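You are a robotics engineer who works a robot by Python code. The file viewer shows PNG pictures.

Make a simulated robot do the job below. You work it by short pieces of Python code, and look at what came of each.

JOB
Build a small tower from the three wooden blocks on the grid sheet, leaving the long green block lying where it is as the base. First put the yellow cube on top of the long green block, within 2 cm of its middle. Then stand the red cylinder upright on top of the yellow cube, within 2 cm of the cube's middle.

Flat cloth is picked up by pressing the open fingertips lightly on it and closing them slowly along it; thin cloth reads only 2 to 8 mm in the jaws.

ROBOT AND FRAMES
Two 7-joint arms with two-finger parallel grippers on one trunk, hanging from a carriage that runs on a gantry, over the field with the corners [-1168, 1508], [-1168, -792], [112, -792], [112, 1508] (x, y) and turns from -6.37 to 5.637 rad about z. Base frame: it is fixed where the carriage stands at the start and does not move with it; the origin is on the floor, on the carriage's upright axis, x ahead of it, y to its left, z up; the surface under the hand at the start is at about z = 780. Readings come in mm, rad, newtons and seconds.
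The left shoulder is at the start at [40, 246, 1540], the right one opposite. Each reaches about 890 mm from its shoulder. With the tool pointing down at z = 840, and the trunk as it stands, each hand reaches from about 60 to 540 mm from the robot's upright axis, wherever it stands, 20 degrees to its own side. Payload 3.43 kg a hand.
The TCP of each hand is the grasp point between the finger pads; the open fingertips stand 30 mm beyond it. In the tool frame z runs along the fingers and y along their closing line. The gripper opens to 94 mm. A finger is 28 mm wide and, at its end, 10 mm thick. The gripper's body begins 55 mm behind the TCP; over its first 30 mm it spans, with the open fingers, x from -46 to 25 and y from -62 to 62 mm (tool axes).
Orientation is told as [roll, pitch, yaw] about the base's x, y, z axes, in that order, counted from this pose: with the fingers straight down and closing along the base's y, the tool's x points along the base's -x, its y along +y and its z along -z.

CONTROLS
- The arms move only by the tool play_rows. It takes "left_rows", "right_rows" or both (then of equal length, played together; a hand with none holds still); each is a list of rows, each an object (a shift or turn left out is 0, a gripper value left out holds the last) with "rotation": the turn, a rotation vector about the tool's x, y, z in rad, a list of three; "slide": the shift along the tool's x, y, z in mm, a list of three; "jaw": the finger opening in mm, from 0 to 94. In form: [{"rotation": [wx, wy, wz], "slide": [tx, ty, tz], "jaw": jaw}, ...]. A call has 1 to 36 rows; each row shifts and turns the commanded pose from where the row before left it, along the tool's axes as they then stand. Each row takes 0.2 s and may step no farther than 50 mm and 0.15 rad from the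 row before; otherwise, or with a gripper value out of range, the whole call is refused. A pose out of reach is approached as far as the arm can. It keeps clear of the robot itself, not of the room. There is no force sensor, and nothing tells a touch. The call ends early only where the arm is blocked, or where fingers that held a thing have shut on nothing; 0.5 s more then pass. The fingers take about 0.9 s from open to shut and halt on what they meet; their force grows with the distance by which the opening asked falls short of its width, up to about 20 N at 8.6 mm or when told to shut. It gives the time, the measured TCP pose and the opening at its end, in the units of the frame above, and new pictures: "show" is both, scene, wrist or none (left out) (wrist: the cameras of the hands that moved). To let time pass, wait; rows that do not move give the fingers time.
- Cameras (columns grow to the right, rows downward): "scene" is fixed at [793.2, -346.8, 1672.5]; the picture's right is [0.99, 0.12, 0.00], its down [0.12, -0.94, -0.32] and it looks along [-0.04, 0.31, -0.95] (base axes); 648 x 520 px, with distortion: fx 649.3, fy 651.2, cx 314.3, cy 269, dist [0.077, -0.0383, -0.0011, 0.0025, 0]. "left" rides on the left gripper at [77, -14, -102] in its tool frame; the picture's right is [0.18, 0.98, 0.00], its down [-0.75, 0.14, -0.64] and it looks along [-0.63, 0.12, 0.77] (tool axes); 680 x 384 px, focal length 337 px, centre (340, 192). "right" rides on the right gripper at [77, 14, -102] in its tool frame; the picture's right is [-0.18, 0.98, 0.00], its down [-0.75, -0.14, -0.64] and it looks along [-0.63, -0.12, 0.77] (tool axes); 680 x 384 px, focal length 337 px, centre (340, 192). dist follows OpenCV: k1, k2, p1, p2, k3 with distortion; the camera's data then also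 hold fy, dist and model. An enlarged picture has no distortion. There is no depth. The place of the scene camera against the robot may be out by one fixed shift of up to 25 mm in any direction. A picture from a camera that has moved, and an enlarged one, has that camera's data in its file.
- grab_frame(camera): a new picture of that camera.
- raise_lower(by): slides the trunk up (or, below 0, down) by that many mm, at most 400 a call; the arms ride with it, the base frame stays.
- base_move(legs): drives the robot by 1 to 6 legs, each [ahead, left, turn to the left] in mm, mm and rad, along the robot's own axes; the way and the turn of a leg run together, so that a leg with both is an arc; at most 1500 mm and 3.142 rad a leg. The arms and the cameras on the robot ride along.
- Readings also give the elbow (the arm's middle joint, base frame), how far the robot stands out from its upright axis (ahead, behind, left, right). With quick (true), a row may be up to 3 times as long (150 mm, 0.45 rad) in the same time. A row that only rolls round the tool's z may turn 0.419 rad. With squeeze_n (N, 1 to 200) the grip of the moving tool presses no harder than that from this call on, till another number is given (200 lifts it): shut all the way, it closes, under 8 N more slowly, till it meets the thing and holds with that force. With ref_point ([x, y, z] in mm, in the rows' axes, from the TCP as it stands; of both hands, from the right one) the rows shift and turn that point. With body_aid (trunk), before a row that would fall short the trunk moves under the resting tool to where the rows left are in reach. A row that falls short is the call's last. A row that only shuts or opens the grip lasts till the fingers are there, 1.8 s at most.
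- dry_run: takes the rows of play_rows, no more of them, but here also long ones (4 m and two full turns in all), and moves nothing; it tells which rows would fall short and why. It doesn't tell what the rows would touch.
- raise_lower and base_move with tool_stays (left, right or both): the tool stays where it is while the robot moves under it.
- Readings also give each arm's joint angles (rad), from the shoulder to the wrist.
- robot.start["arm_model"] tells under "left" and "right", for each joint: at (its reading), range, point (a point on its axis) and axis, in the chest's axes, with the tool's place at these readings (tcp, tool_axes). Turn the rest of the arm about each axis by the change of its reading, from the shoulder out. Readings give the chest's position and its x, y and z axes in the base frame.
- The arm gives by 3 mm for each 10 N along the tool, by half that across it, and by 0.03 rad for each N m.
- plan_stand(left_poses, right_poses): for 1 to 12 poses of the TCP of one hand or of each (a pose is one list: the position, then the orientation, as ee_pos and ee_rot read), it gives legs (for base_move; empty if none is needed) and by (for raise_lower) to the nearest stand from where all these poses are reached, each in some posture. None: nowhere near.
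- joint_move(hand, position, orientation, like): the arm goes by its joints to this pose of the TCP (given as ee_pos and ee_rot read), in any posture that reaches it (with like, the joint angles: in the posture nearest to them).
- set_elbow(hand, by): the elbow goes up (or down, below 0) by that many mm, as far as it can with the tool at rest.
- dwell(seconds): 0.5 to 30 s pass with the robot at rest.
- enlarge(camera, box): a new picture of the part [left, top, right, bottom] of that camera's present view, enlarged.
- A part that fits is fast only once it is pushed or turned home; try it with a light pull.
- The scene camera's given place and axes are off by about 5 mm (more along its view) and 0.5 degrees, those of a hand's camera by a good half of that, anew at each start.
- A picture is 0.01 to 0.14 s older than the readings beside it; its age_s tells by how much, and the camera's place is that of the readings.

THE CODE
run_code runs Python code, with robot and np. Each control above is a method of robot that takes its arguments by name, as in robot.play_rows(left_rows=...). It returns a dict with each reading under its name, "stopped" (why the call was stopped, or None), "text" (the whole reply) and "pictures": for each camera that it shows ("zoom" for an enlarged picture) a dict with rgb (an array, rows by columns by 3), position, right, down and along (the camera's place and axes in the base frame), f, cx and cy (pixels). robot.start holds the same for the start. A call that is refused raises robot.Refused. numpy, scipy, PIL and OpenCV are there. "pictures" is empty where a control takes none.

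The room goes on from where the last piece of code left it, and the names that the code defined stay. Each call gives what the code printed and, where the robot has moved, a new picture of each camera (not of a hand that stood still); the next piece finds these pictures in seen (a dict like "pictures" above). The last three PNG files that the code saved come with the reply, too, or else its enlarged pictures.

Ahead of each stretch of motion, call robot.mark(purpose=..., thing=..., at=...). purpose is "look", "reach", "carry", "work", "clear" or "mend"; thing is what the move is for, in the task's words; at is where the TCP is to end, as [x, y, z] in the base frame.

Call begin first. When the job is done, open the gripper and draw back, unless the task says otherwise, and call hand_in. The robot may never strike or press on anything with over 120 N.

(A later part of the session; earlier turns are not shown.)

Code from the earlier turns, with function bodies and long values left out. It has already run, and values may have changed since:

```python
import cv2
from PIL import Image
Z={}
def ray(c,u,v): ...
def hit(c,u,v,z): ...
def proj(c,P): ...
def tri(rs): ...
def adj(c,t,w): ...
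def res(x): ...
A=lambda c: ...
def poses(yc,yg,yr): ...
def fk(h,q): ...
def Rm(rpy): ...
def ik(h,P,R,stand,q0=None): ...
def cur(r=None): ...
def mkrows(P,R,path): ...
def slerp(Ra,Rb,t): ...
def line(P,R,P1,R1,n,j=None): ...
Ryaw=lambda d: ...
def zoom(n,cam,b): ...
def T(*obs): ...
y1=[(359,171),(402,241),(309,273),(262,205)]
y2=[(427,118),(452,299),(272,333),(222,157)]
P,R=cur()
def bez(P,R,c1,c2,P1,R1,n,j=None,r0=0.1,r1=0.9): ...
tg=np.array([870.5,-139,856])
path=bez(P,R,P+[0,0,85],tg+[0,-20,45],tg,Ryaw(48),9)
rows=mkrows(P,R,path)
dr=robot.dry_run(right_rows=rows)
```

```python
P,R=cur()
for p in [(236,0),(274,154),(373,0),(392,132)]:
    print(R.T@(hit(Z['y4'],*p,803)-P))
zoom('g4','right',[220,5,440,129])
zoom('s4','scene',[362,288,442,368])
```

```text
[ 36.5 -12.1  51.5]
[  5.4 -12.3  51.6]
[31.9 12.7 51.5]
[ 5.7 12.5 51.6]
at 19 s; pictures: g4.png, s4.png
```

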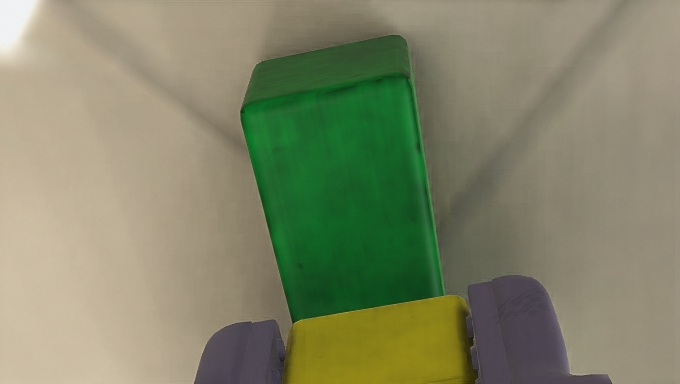

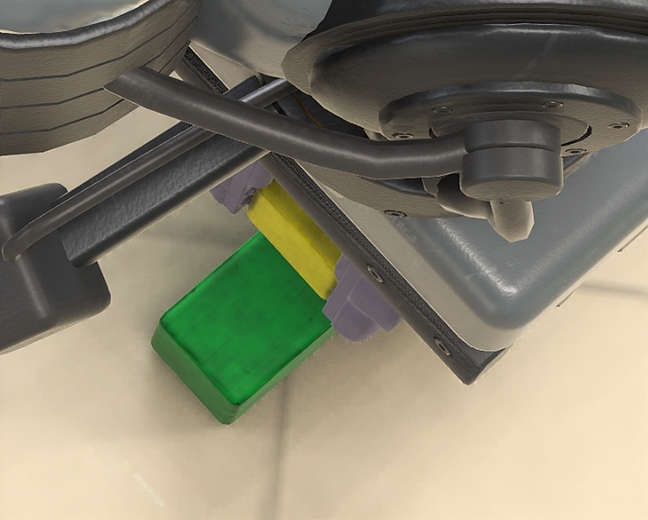

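```python
for p in [(239,110),(413,75)]: print('g end',R.T@(hit(Z['g4'],*p,803)-P))
for p in [(257,62),(405,33)]: print('g end bottom',R.T@(hit(Z['g4'],*p,779)-P))
for p in [(247,208),(327,299)]: print('cube bottom scene',R.T@(hit(A(Z['s4']),*p,820)-P))
for p in [(159,320),(236,407),(419,95),(498,178)]: print('green scene',R.T@(hit(A(Z['s4']),*p,803)-P))
print(T(('g4',(239,110)),('g2',(371,126)),('g1',(224,207))),T(('g4',(413,75)),('g2',(504,66)),('g1',(313,150))))
```

```text
g end [ 38.4 -12.1  51.5]
g end [38.4 12.7 51.5]
g end bottom [ 38.7 -11.5  75.5]
g end bottom [38.5 12.3 75.5]
cube bottom scene [11.5 17.5 34.6]
cube bottom scene [12.1 -7.2 34.6]
green scene [37.4 13.7 51.5]
green scene [ 37.7 -10.2  51.5]
green scene [-37.   13.7  51.7]
green scene [-37.1 -10.3  51.7]
(array([ 852.6, -176.1,  804.7]), [1.3, 0.8, 1.9]) (array([ 834.7, -159.7,  804.3]), [1.2, 0.9, 1.8])
at 19 s; pictures: none, as the robot has not moved
```

```python
P,R=cur()
tg=P+R@np.array([-0.7,-3.2,16.8]);print(tg)
robot.mark(purpose='carry',thing='yellow cube',at=tg.tolist())
last=robot.play_rows(right_rows=[{'slide':[-0.5,-2.2,7]},{'slide':[-0.2,-1.0,6.5]},{'slide':[0,0,3.3]}]);print(last['stopped'],last['right_ee_pos'],last['right_ee_rot'],last['right_opening'])
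zoom('g5','right',[200,25,484,185])
zoom('s5','scene',[362,288,442,368])
```

```text
[ 872.4 -142.3  837.8]
None [872.6, -140.9, 841.7] [0.001, -0.005, 0.837] 24.9
at 20 s; pictures: scene, right, g5.png, s5.png
```

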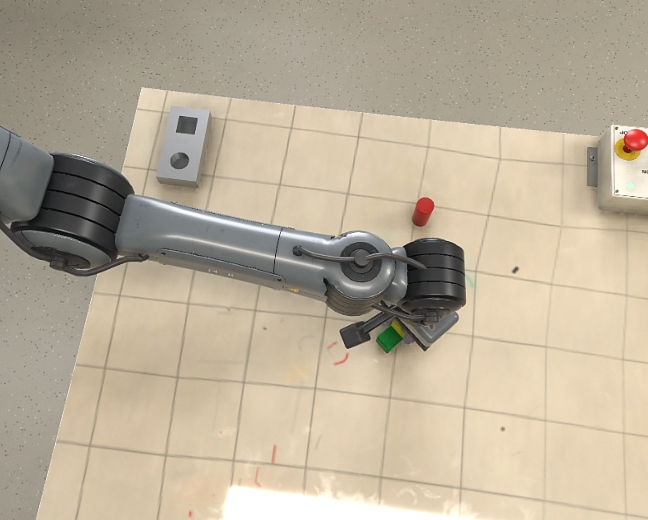

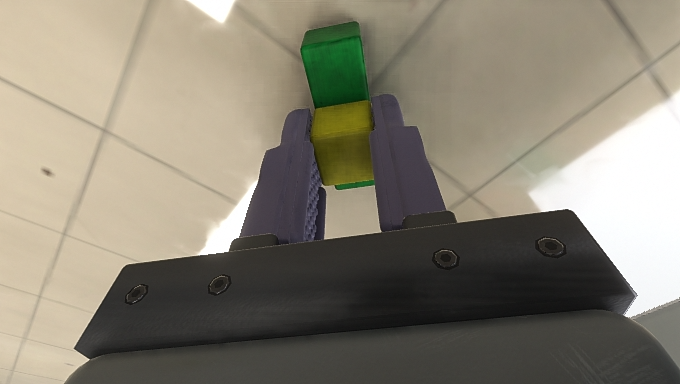

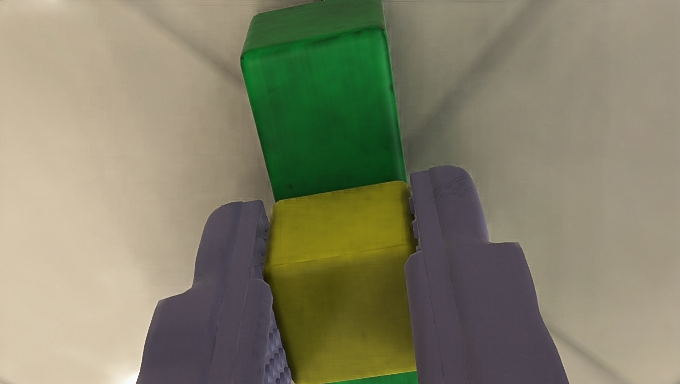

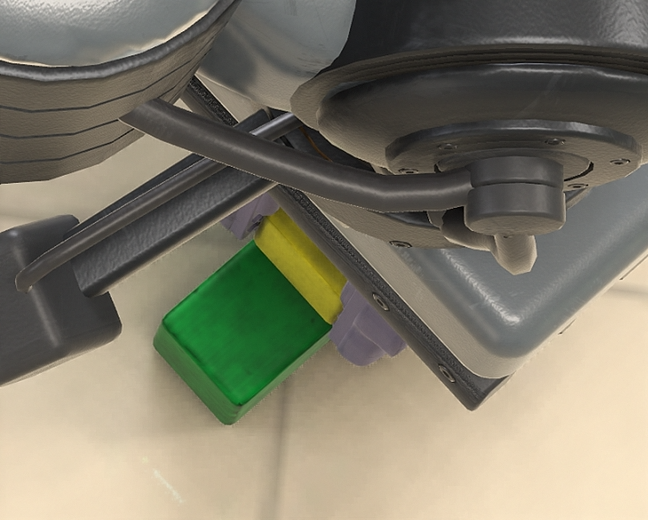

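```python
r=robot.grab_frame(camera='right');print(r['text'])
print(Z['g5']['position'],Z['g4']['position'],Z['y3']['position'],r['pictures']['right']['position'])
P,R=cur()
for z in (803,805,807):
    print(z,[R.T@(hit(Z['g5'],*p,z)-P) for p in [(239,55),(386,26),(274,200),(406,180)]])
print(T(('g4',(239,110)),('g5',(239,55))),T(('g4',(413,75)),('g5',(386,26))))
zoom('s5b','scene',[380,312,415,342]);zoom('g5b','right',[290,75,400,137])
```

```text
taken
[ 810.7 -190.4  942.8] [ 806.7 -189.7  958. ] [ 802.2 -329.1  917.3] [ 810.7 -190.4  942.8]
803 [array([ 39.3, -10.7,  38.5]), array([39.2, 14. , 38.5]), array([ 12.8, -11.1,  38.6]), array([12.1, 13.8, 38.7])]
805 [array([ 39.8, -10.4,  36.5]), array([39.8, 14. , 36.5]), array([ 13.7, -10.8,  36.6]), array([13. , 13.7, 36.6])]
807 [array([ 40.4, -10. ,  34.5]), array([40.3, 14. , 34.5]), array([ 14.6, -10.4,  34.6]), array([14. , 13.7, 34.6])]
(array([ 837.5, -181.8,  855.7]), [0.5, 0.5]) (array([ 834. , -161.9,  809.7]), [0.8, 0.8])
at 20 s; pictures: s5b.png, g5b.png
```

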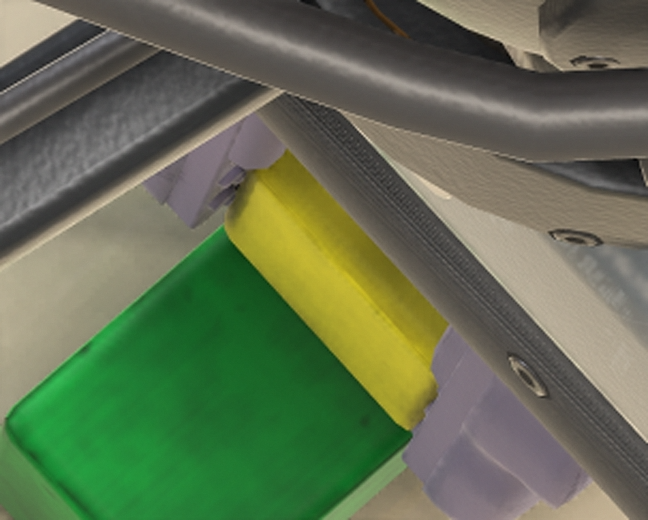

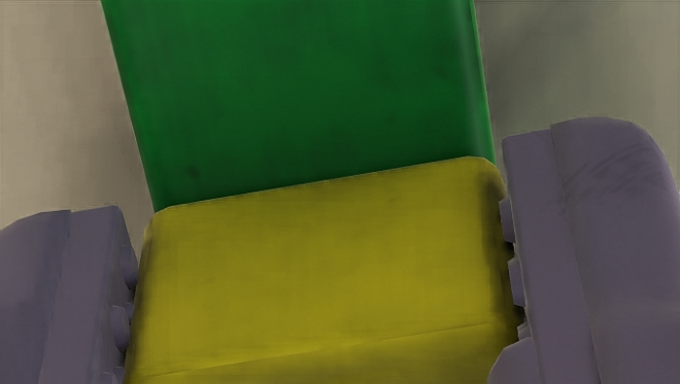

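```python
def gm(c):
    a=c['rgb'].astype(float);return ((a[...,1]-a[...,0])>20)
for n in('g','s4','s5'):
    m=gm(Z[n]);m[:335]=0;m[:,260:]=0
    ys,xs=np.nonzero(m);print(n,len(xs),xs.mean().round(2),ys.mean().round(2),xs.min(),ys.max())
# green height from scene: top corner vs bottom corner
for top,bot in [((159,320),(150,343)),((236,407),(227,426))]:
    for h in(23,24,25,26): print(h,hit(A(Z['g']),*top,779.5+h)-hit(A(Z['g']),*bot,779.5))
```

```text
g 6470 215.74 369.0 152 422
s4 6479 215.72 369.01 152 422
s5 6395 216.7 369.2 154 423
23 [-0.1 -0.1 23. ]
24 [-0.2 -0.3 24. ]
25 [-0.2 -0.6 25. ]
26 [-0.3 -0.8 26. ]
23 [-0.5 -0.6 23. ]
24 [-0.6 -0.8 24. ]
25 [-0.6 -1.  25. ]
26 [-0.7 -1.2 26. ]
at 20 s; pictures: none, as the robot has not moved
```

```python
P,R=cur();P=np.array([872.6,-141.3,839.0]);Pplace=P.copy()
robot.mark(purpose='clear',thing='yellow cube',at=P.tolist())
last=robot.play_rows(right_rows=[{'jaw':60}]);print(last['stopped'],last['right_ee_pos'],last['right_ee_rot'],last['right_opening'])
zoom('g6','right',[200,45,484,205])
if last['right_opening']>50:
    P,R=cur()
    tg=np.array([884,26,888.])
    path=bez(P,R,P+[0,0,95],tg+[0,-60,20],tg,Ryaw(48),9)+[(tg,Ryaw(48),None)]
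    print(np.array([p[0] for p in path]))
    rows=mkrows(P,R,path)
    dr=robot.dry_run(right_rows=rows);print(dr['text'])
    if 'every row is in reach' in dr['text']:
        robot.mark(purpose='reach',thing='red cylinder',at=[886,28,825])
        last=robot.play_rows(right_rows=rows);print(last['text'])
        zoom('r2','right',[230,45,450,169]);zoom('s6','scene',[362,288,442,368])
```

```text
None [871.3, -142.3, 838.7] [0.001, -0.005, 0.837] 59.9
[[ 871.4 -141.5  852.5]
 [ 872.  -135.9  872.8]
 [ 873.8 -119.8  893.3]
 [ 876.5  -92.9  904.7]
 [ 879.2  -62.6  906.8]
 [ 881.5  -33.3  903.5]
 [ 883.    -7.5  897.9]
 [ 883.8   12.8  892.2]
 [ 884.    26.   888. ]
 [ 884.    26.   888. ]]
every row is in reach
clock: 23.7
left_ee_pos: [282.6, 385.1, 858.7]
left_ee_rot: [0.0, 0.0, 1.06]
left_opening: 94.1
left_joint angles: [0.182, -0.079, -0.431, 1.447, 0.072, -1.646, 0.367]
left_elbow: [-9.0, 169.6, 1052.6]
right_ee_pos: [884.8, 25.7, 887.3]
right_ee_rot: [-0.002, 0.002, 0.836]
right_opening: 59.9
right_joint angles: [0.405, 0.377, 0.707, 1.031, -0.047, -1.578, -0.515]
right_elbow: [537.5, -75.8, 1105.9]
right joints allow a turn about the tool's z of: [5.934, -4.014]
trunk travel left (down, up): [-533.0, 248.0]
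robot x, y, heading: [112.0, -43.1, 1.063]
stands out: [509.0, 94.0, 308.0, 697.0]
chest position: [108.1, -43.5, 1379.0]
chest axes: [[0.4889, 0.8723, -0.0001], [-0.8723, 0.4889, 0.0], [0.0, 0.0001, 1.0]]
at 24 s; pictures: scene, right, g6.png, r2.png, s6.png
```

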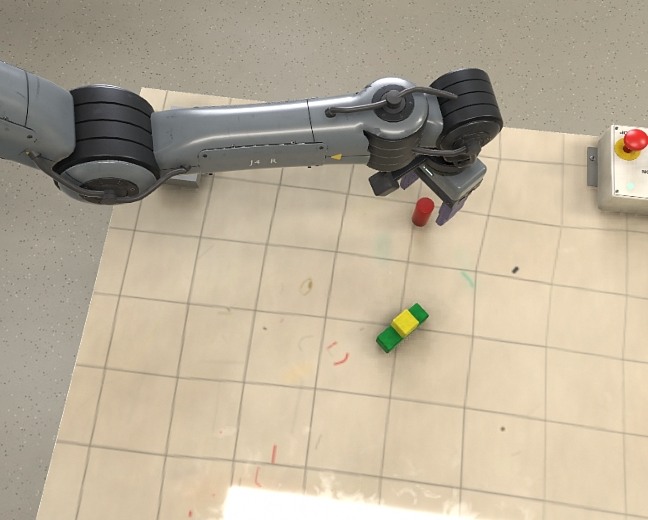

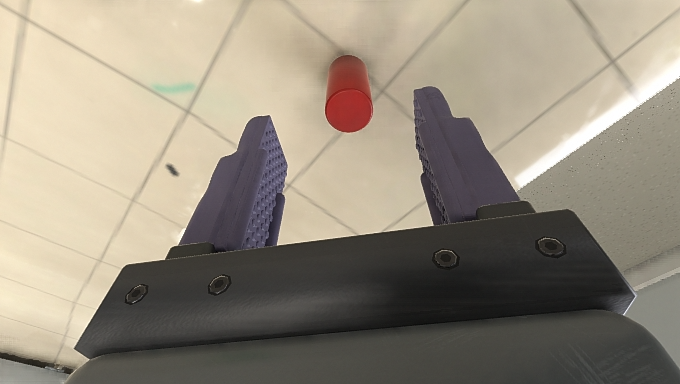

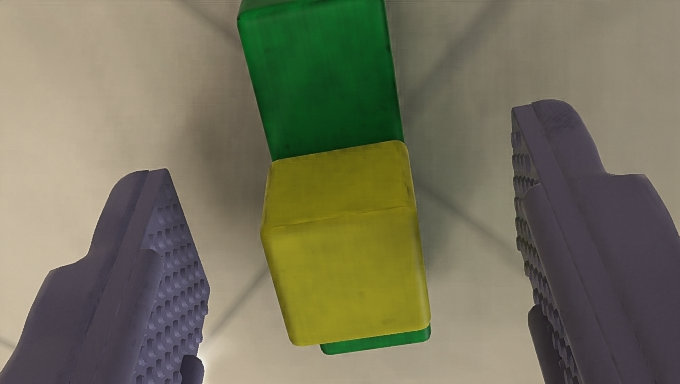

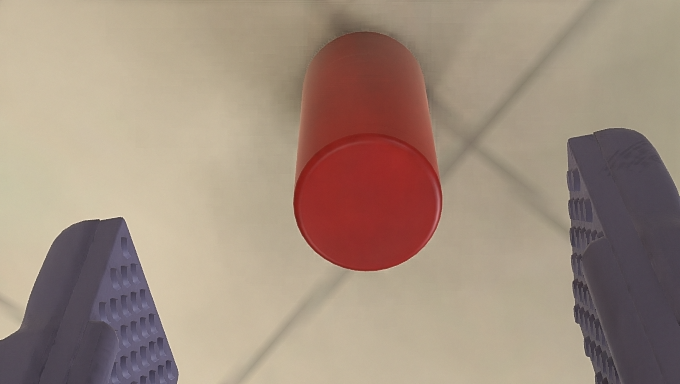

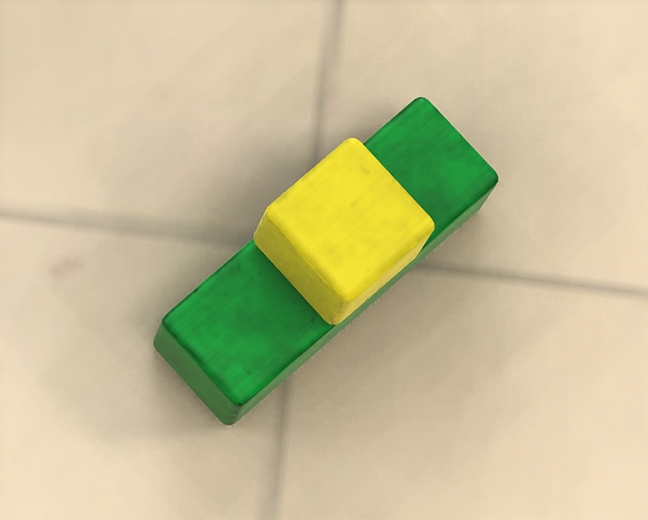

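```python
P,R=cur()
def circ(pts):
    pts=np.array(pts)[:,:2];c=np.linalg.lstsq(np.c_[2*pts,np.ones(len(pts))],(pts**2).sum(1),rcond=None)[0]
    return c[:2],np.sqrt(c[2]+c[:2]@c[:2])
for z in(826,829,832):
    c,rad=circ([hit(Z['r2'],*p,z) for p in [(293,205),(442,200),(368,133),(366,271)]])
    print(z,c,rad,R.T@(np.r_[c,z]-P))
print('bottom near edge',R.T@(hit(Z['r2'],362,31,779.5)-P))
Cs=np.array([hit(A(Z['s6']),*p,828.5) for p in [(353,135),(437,223),(347,298),(265,209)]]).mean(0)
Gs=np.array([hit(A(Z['s6']),*p,803.5) for p in [(421,95),(500,178),(238,407),(161,320)]]).mean(0)
print(Cs,Gs)
C6=np.array([hit(Z['g6'],*p,828.5) for p in [(259,228),(417,205),(432,326),(292,348)]]);print(C6,C6.mean(0))
```

```text
826 [884.7  30.7] 12.73731401079544 [-3.7  3.6 61.3]
829 [883.5  29.7] 12.503887364288488 [-2.3  3.8 58.3]
832 [882.4  28.8] 12.270460717823932 [-0.8  4.  55.3]
bottom near edge [ 10.1   5.8 107.8]
[ 869.2 -138.7  828.5] [ 868.5 -139.7  803.5]
[[ 871.6 -158.8  828.5]
 [ 853.  -141.4  828.5]
 [ 869.7 -123.3  828.5]
 [ 888.9 -140.   828.5]] [ 870.8 -140.9  828.5]
at 24 s; pictures: none, as the robot has not moved
```

```python
P,R=cur()
tg=P+R@np.array([-3.3,-0.3,65.0])
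rows=mkrows(P,R,line(P,R,tg,R,4)+[(tg,R,None),(tg,R,0)])
dr=robot.dry_run(right_rows=rows);print(dr['text'],tg)
if 'every row is in reach' in dr['text']:
    robot.mark(purpose='reach',thing='red cylinder',at=tg.tolist())
    last=robot.play_rows(right_rows=rows);print(last['text'])
    zoom('r3','right',[200,65,484,225]);zoom('s7','scene',[385,172,465,242])
```

```text
every row is in reach [887.2  27.8 822.3]
clock: 25.7
left_ee_pos: [282.7, 385.2, 858.7]
left_ee_rot: [0.0, 0.0, 1.06]
left_opening: 94.1
left_joint angles: [0.182, -0.079, -0.431, 1.447, 0.072, -1.646, 0.367]
left_elbow: [-9.0, 169.6, 1052.6]
right_ee_pos: [887.1, 28.3, 824.7]
right_ee_rot: [-0.001, 0.002, 0.836]
right_opening: 24.3
right_joint angles: [0.461, 0.421, 0.67, 0.745, -0.042, -1.361, -0.51]
right_elbow: [555.7, -66.0, 1121.2]
right joints allow a turn about the tool's z of: [4.538, -3.491]
trunk travel left (down, up): [-533.0, 248.0]
robot x, y, heading: [112.0, -43.1, 1.063]
stands out: [509.0, 94.0, 308.0, 697.0]
chest position: [108.1, -43.4, 1379.0]
chest axes: [[0.4889, 0.8724, 0.0], [-0.8724, 0.4889, 0.0], [0.0, 0.0, 1.0]]
at 26 s; pictures: scene, right, r3.png, s7.png
```

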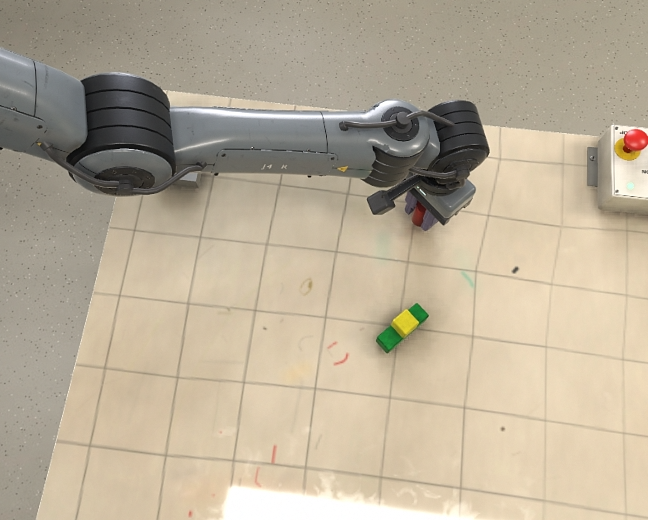

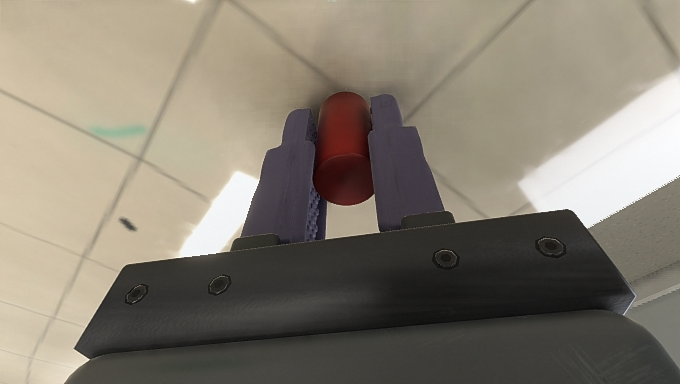

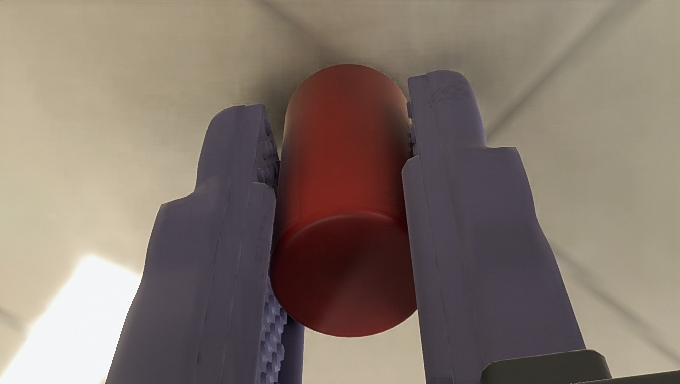

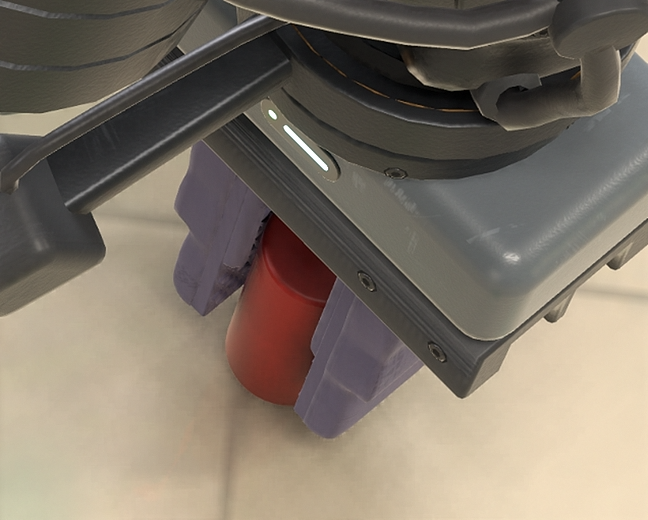

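```python
P,R=cur();print(Z['r3']['position']-P)
c,rad=circ([hit(Z['r3'],*p,829) for p in [(271,275),(350,212),(350,337),(412,314),(300,324)]])
cy=R.T@(np.r_[c,829]-P);print(cy,rad,'bottom near',R.T@(hit(Z['r3'],345,64,779.5)-P))
tg=C6.mean(0)-Ryaw(48)@cy;tg[2]=892;print(tg)
path=bez(P,R,P+[0,0,115],tg+[0,35,45],tg,Ryaw(48),10)+[(tg,Ryaw(48),None)]
print(np.array([p[0] for p in path]))
rows=mkrows(P,R,path)
dr=robot.dry_run(right_rows=rows);print(dr['text'])
if 'every row is in reach' in dr['text']:
    robot.mark(purpose='carry',thing='red cylinder',at=[float(tg[0]),float(tg[1]),874])
    last=robot.play_rows(right_rows=rows);print(last['text'])
    zoom('r4','right',[200,55,484,215]);zoom('s8','scene',[362,278,442,358])
```

```text
[-62.  -46.  101.2]
[ 0.8  3.3 -4.3] 12.091205474294945 bottom near [13.4  5.2 45.2]
[ 873.8 -142.5  892. ]
[[ 887.    27.6  838.1]
 [ 886.7   23.8  858. ]
 [ 885.7   13.4  880.9]
 [ 883.9   -6.1  901.8]
 [ 881.4  -33.1  915.5]
 [ 878.9  -62.9  920.7]
 [ 876.6  -91.4  918.8]
 [ 875.  -115.6  911.6]
 [ 874.1 -133.   901.4]
 [ 873.8 -142.5  892. ]
 [ 873.8 -142.5  892. ]]
every row is in reach
clock: 28.3
left_ee_pos: [282.6, 385.3, 858.7]
left_ee_rot: [0.0, 0.0, 1.06]
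left_opening: 94.1
left_joint angles: [0.182, -0.079, -0.431, 1.447, 0.072, -1.646, 0.367]
left_elbow: [-9.0, 169.6, 1052.6]
right_ee_pos: [874.1, -142.3, 892.5]
right_ee_rot: [-0.002, 0.002, 0.836]
right_opening: 24.3
right_joint angles: [0.209, 0.379, 1.079, 1.218, -0.169, -1.649, -0.723]
right_elbow: [515.1, -136.0, 1085.3]
right joints allow a turn about the tool's z of: [6.283, -4.189]
trunk travel left (down, up): [-533.0, 248.0]
robot x, y, heading: [112.0, -43.1, 1.063]
stands out: [509.0, 94.0, 308.0, 770.0]
chest position: [108.1, -43.3, 1379.0]
chest axes: [[0.4888, 0.8724, 0.0001], [-0.8724, 0.4888, 0.0], [0.0, -0.0001, 1.0]]
at 28 s; pictures: scene, right, r4.png, s8.png
```

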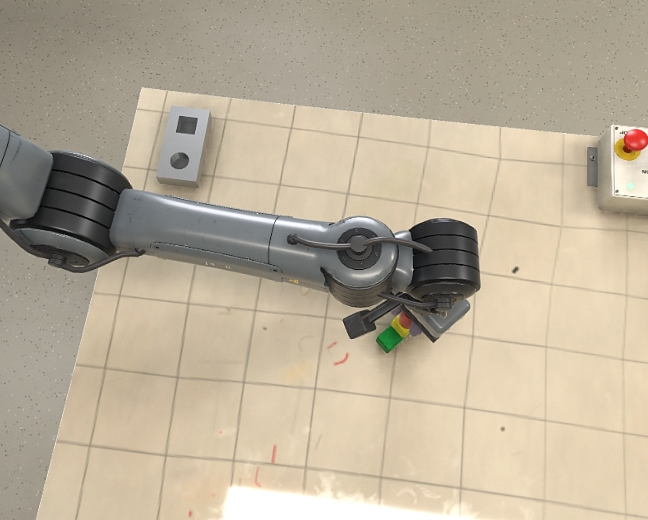

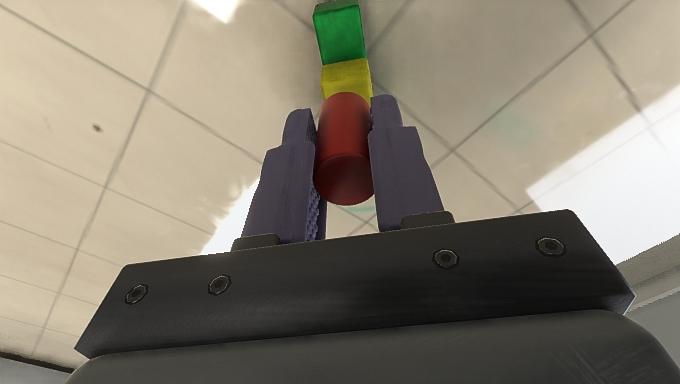

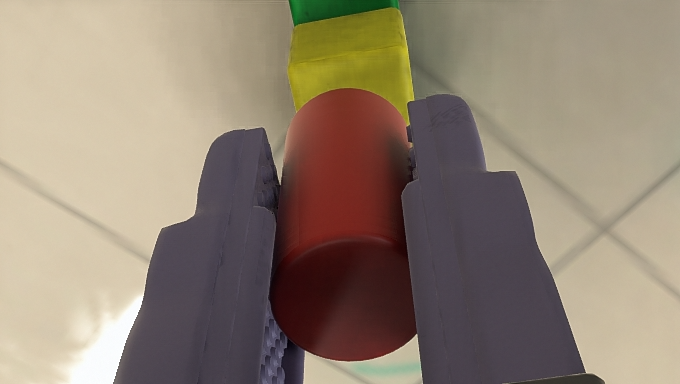

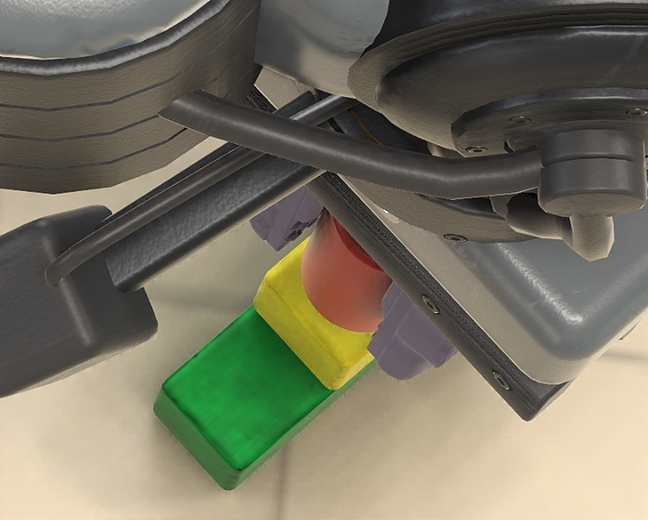

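```python
P,R=cur();print(Z['r4']['position']-P)
print([R.T@(hit(Z['r4'],*p,828.5)-P) for p in [(287,66),(408,44)]])
c,rad=circ([hit(A(Z['s8']),*p,847.3) for p in [(301,270),(308,297),(326,320),(350,331),(372,332)]]);print(c,rad,Cs,R.T@(np.r_[c,828.5]-Cs))
```

```text
[-62.  -48.6 100.6]
[array([14.6, -8.8, 64. ]), array([14.5, 16.7, 64. ])]
[ 869.3 -141.7] 12.068045984708759 [ 869.2 -138.7  828.5] [ 2.2 -2.2  0. ]
at 28 s; pictures: none, as the robot has not moved
```

```python
def overlay(n,cam,curves,crop,sc=3):
    im=cv2.resize(np.ascontiguousarray(Z[n]['rgb']),None,fx=sc,fy=sc,interpolation=cv2.INTER_CUBIC)
    for C,col in curves:
        for p in C:
            u=(proj(cam,p)+0.5)*sc;cv2.circle(im,(int(u[0]),int(u[1])),2,col,-1)
    l,t,r,b=[v*sc for v in crop];Image.fromarray(im[t:b,l:r]).save('o'+n+'.png')
an=np.linspace(0,2*np.pi,60)
ring=lambda c,z,r=12.3:np.c_[c[0]+r*np.cos(an),c[1]+r*np.sin(an),z+0*an]
def sq(c,z,h=12.5):
    e=np.linspace(-h,h,12);pts=[(a,b) for a in e for b in(-h,h)]+[(b,a) for a in e for b in(-h,h)]
    return np.array([np.r_[c[:2],z]+Ryaw(48)@np.array([a,b,0]) for a,b in pts])
overlay('s8',A(Z['s8']),[(ring(Cs,846.5),(0,255,255)),(sq(Cs,828.5),(0,0,255))],(220,180,440,400))
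Cc=P+R@np.array([2,4,64]);Cy=P+R@cy
overlay('r4',Z['r4'],[(ring(Cc,846.5),(0,255,255)),(ring(Cc,896),(0,255,255)),(sq(Cc,828.5),(0,0,255)),(sq(Cc,803.5),(255,0,255))],(230,0,460,380),2)
```

```text
at 28 s; pictures: os8.png, or4.png
```

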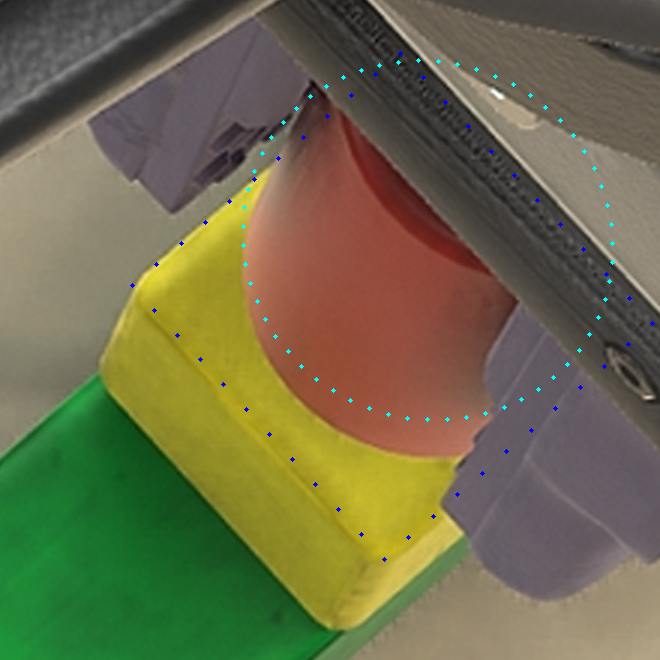

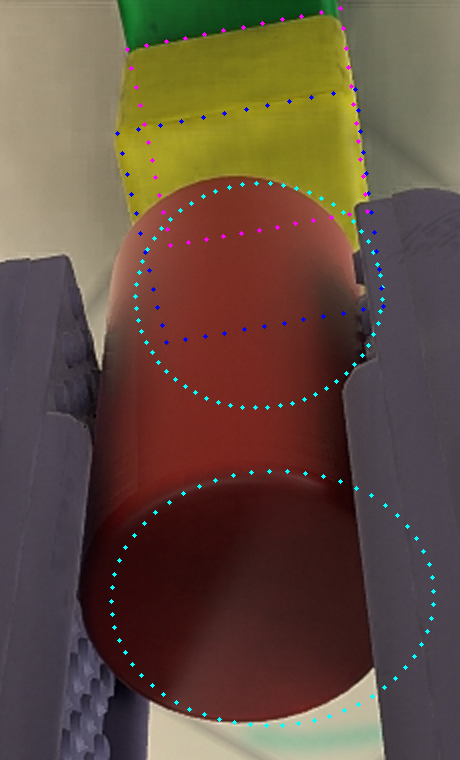

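```python
P,R=cur()
tg=P+R@np.array([-1.0,2.3,18.2]);print(tg)
robot.mark(purpose='carry',thing='red cylinder',at=tg.tolist())
last=robot.play_rows(right_rows=[{'slide':[-0.7,1.7,7]},{'slide':[-0.3,0.6,6.5]},{'slide':[0,0,3.4]},{'slide':[0,0,1.3]}]);print(last['stopped'],last['right_ee_pos'],last['right_ee_rot'],last['right_opening'])
zoom('r5','right',[200,55,484,215]);zoom('s9','scene',[362,278,442,358]);print(Z['r5']['position'],Z['r4']['position'],Z['r3']['position'])
overlay('s9',A(Z['s9']),[(ring(Cs,828.5),(0,255,255)),(sq(Cs,828.5),(0,0,255))],(220,180,440,400))
```

```text
[ 873.1 -140.1  874.3]
None [873.4, -139.1, 874.6] [-0.001, 0.002, 0.836] 24.3
[ 810.9 -188.1  976.3] [ 812.1 -190.9  993.1] [825.1 -17.7 925.9]
at 29 s; pictures: scene, right, r5.png, s9.png, os9.png
```

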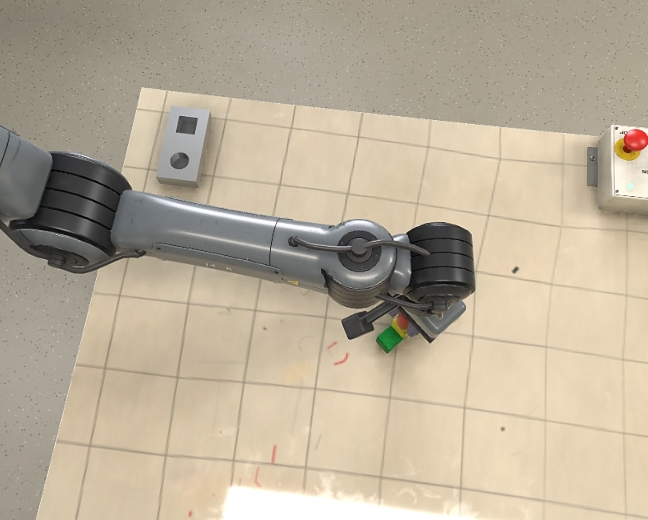

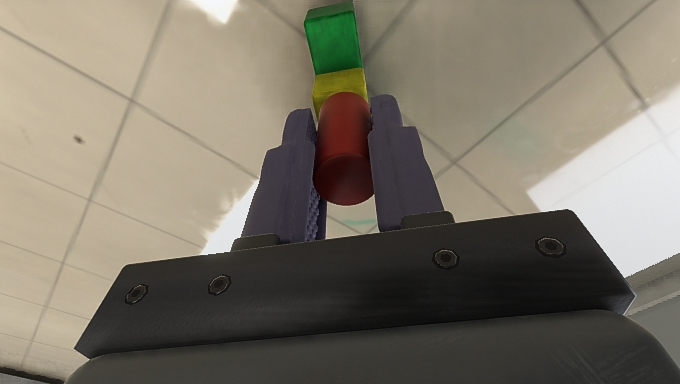

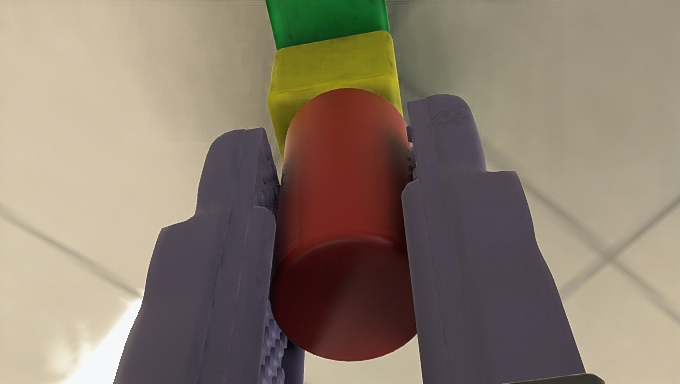

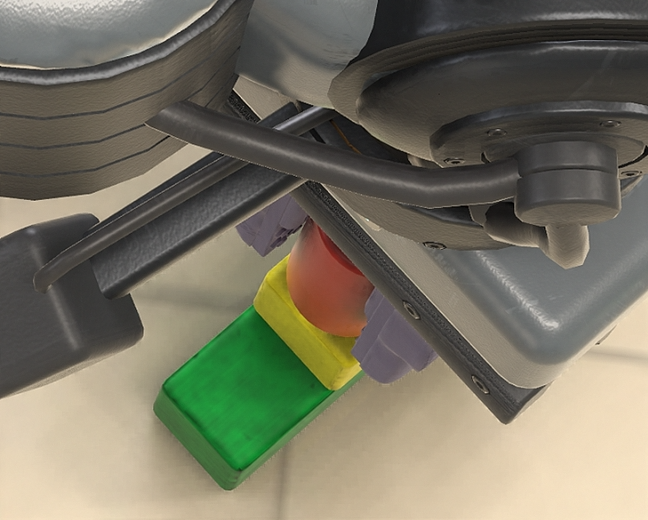

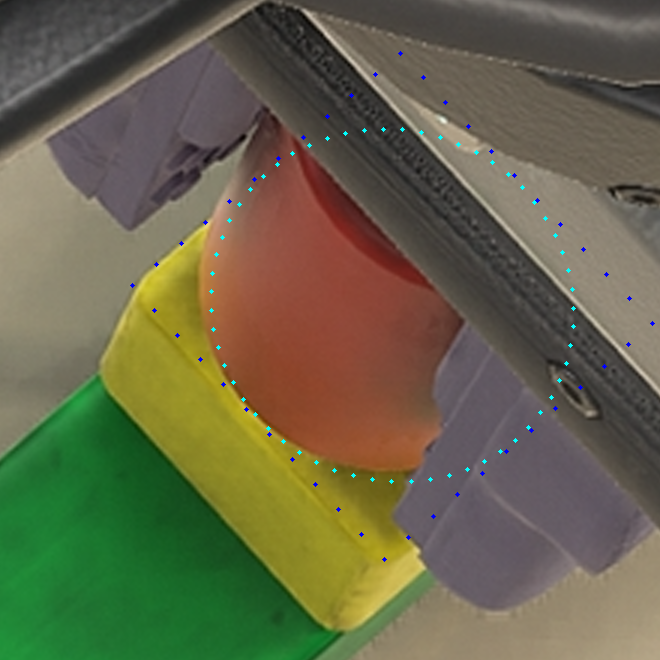

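```python
P,R=cur()
tg=np.array([780,-140,975.])
robot.mark(purpose='clear',thing='red cylinder',at=tg.tolist())
last=robot.play_rows(right_rows=[{'slide':[0,0,0.4],'jaw':70}]);print(last['stopped'],last['right_ee_pos'],last['right_opening'])
zoom('r6','right',[200,55,484,215])
if last['right_opening']>55:
    P,R=cur()
    path=[(P+[0,0,12],R,None),(P+[0,0,34],R,None),(P+[0,0,60],R,None),(P+[-12,0,83],R,None),(P+[-42,0,96],R,None),(P+[-74,0,100],R,None),(tg,R,None)]
    rows=mkrows(P,R,path)
    dr=robot.dry_run(right_rows=rows);print(dr['text'])
    if 'every row is in reach' in dr['text']:
        last=robot.play_rows(right_rows=rows);print(last['text'])
        zoom('s10','scene',[362,278,442,358]);zoom('r7','right',[240,70,460,194])
```

```text
None [872.4, -139.7, 871.0] 70.3
every row is in reach
clock: 32.0
left_ee_pos: [282.8, 385.3, 858.8]
left_ee_rot: [0.0, 0.0, 1.06]
left_opening: 94.1
left_joint angles: [0.183, -0.079, -0.431, 1.447, 0.072, -1.646, 0.367]
left_elbow: [-9.0, 169.6, 1052.6]
right_ee_pos: [781.3, -139.7, 976.4]
right_ee_rot: [-0.001, -0.001, 0.837]
right_opening: 70.3
right_joint angles: [0.145, 0.141, 1.152, 1.784, -0.192, -1.981, -0.754]
right_elbow: [438.6, -112.1, 1050.0]
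right joints allow a turn about the tool's z of: [0.0, -2.443]
trunk travel left (down, up): [-533.0, 248.0]
robot x, y, heading: [112.0, -43.1, 1.063]
stands out: [509.0, 94.0, 308.0, 687.0]
chest position: [108.2, -43.4, 1379.0]
chest axes: [[0.4889, 0.8724, 0.0001], [-0.8724, 0.4889, 0.0], [-0.0001, 0.0, 1.0]]
at 32 s; pictures: scene, right, r6.png, s10.png, r7.png
```

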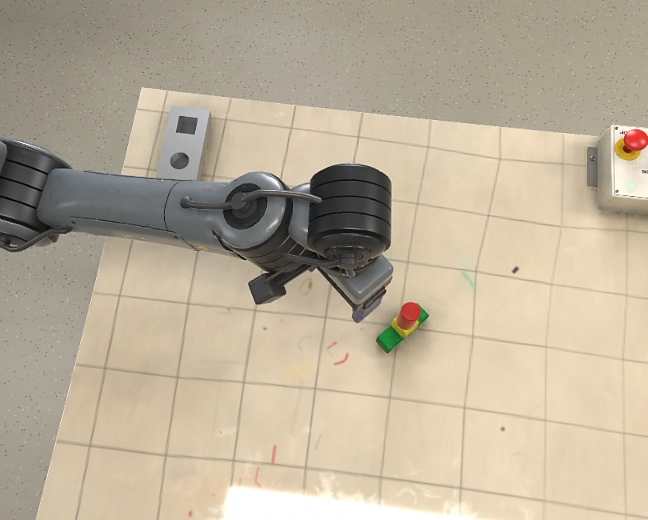

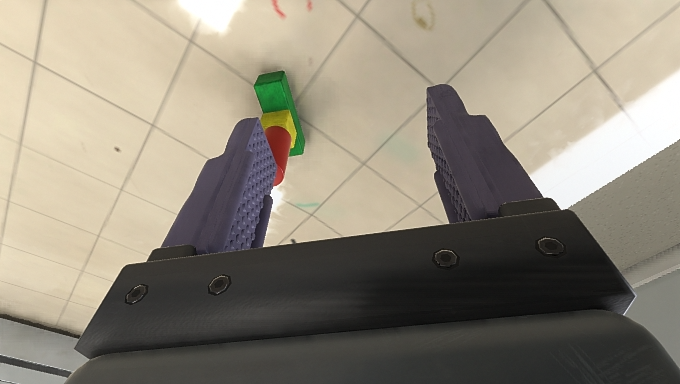

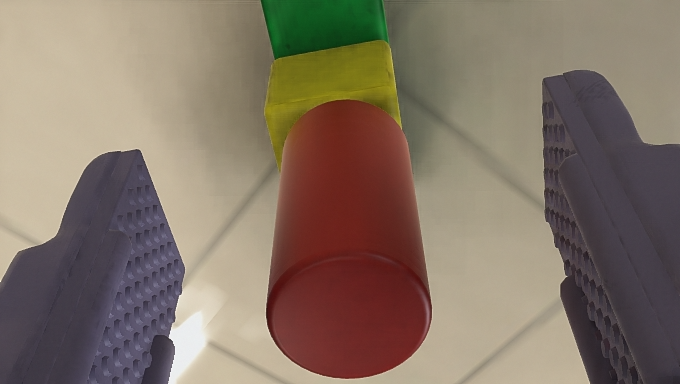

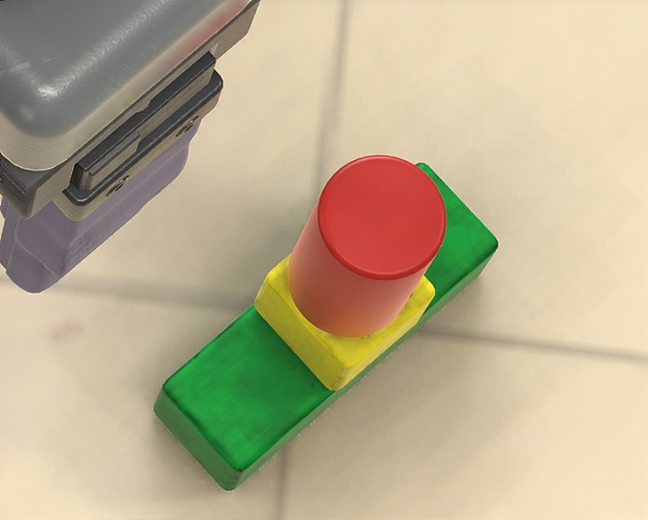

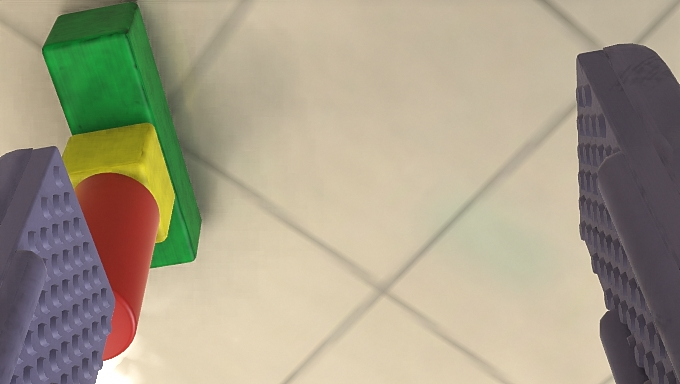

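```python
Rs=hit(A(Z['s10']),382,217,878.5)
G0=np.array([hit(A(Z['g']),*p,803.5) for p in [(419,95),(498,178),(236,407),(159,320)]]).mean(0)
print('cyl-cube',(Rs-Cs)[:2],'cube-green',(Cs-Gs)[:2],'green moved',(Gs-G0)[:2])
print('corner checks',hit(A(Z['s10']),437,289,828.5)-hit(A(Z['s6']),437,223,828.5),hit(A(Z['s10']),500,244,803.5)-hit(A(Z['s6']),500,178,803.5))
```

```text
cyl-cube [-0.5  0.3] cube-green [0.7 1. ] green moved [0.4 0.1]
corner checks [ 0.1 -0.2  0. ] [ 0.1 -0.2  0. ]
at 32 s; pictures: none, as the robot has not moved
```

Request:
hand_in()

```text
Handed in.
```

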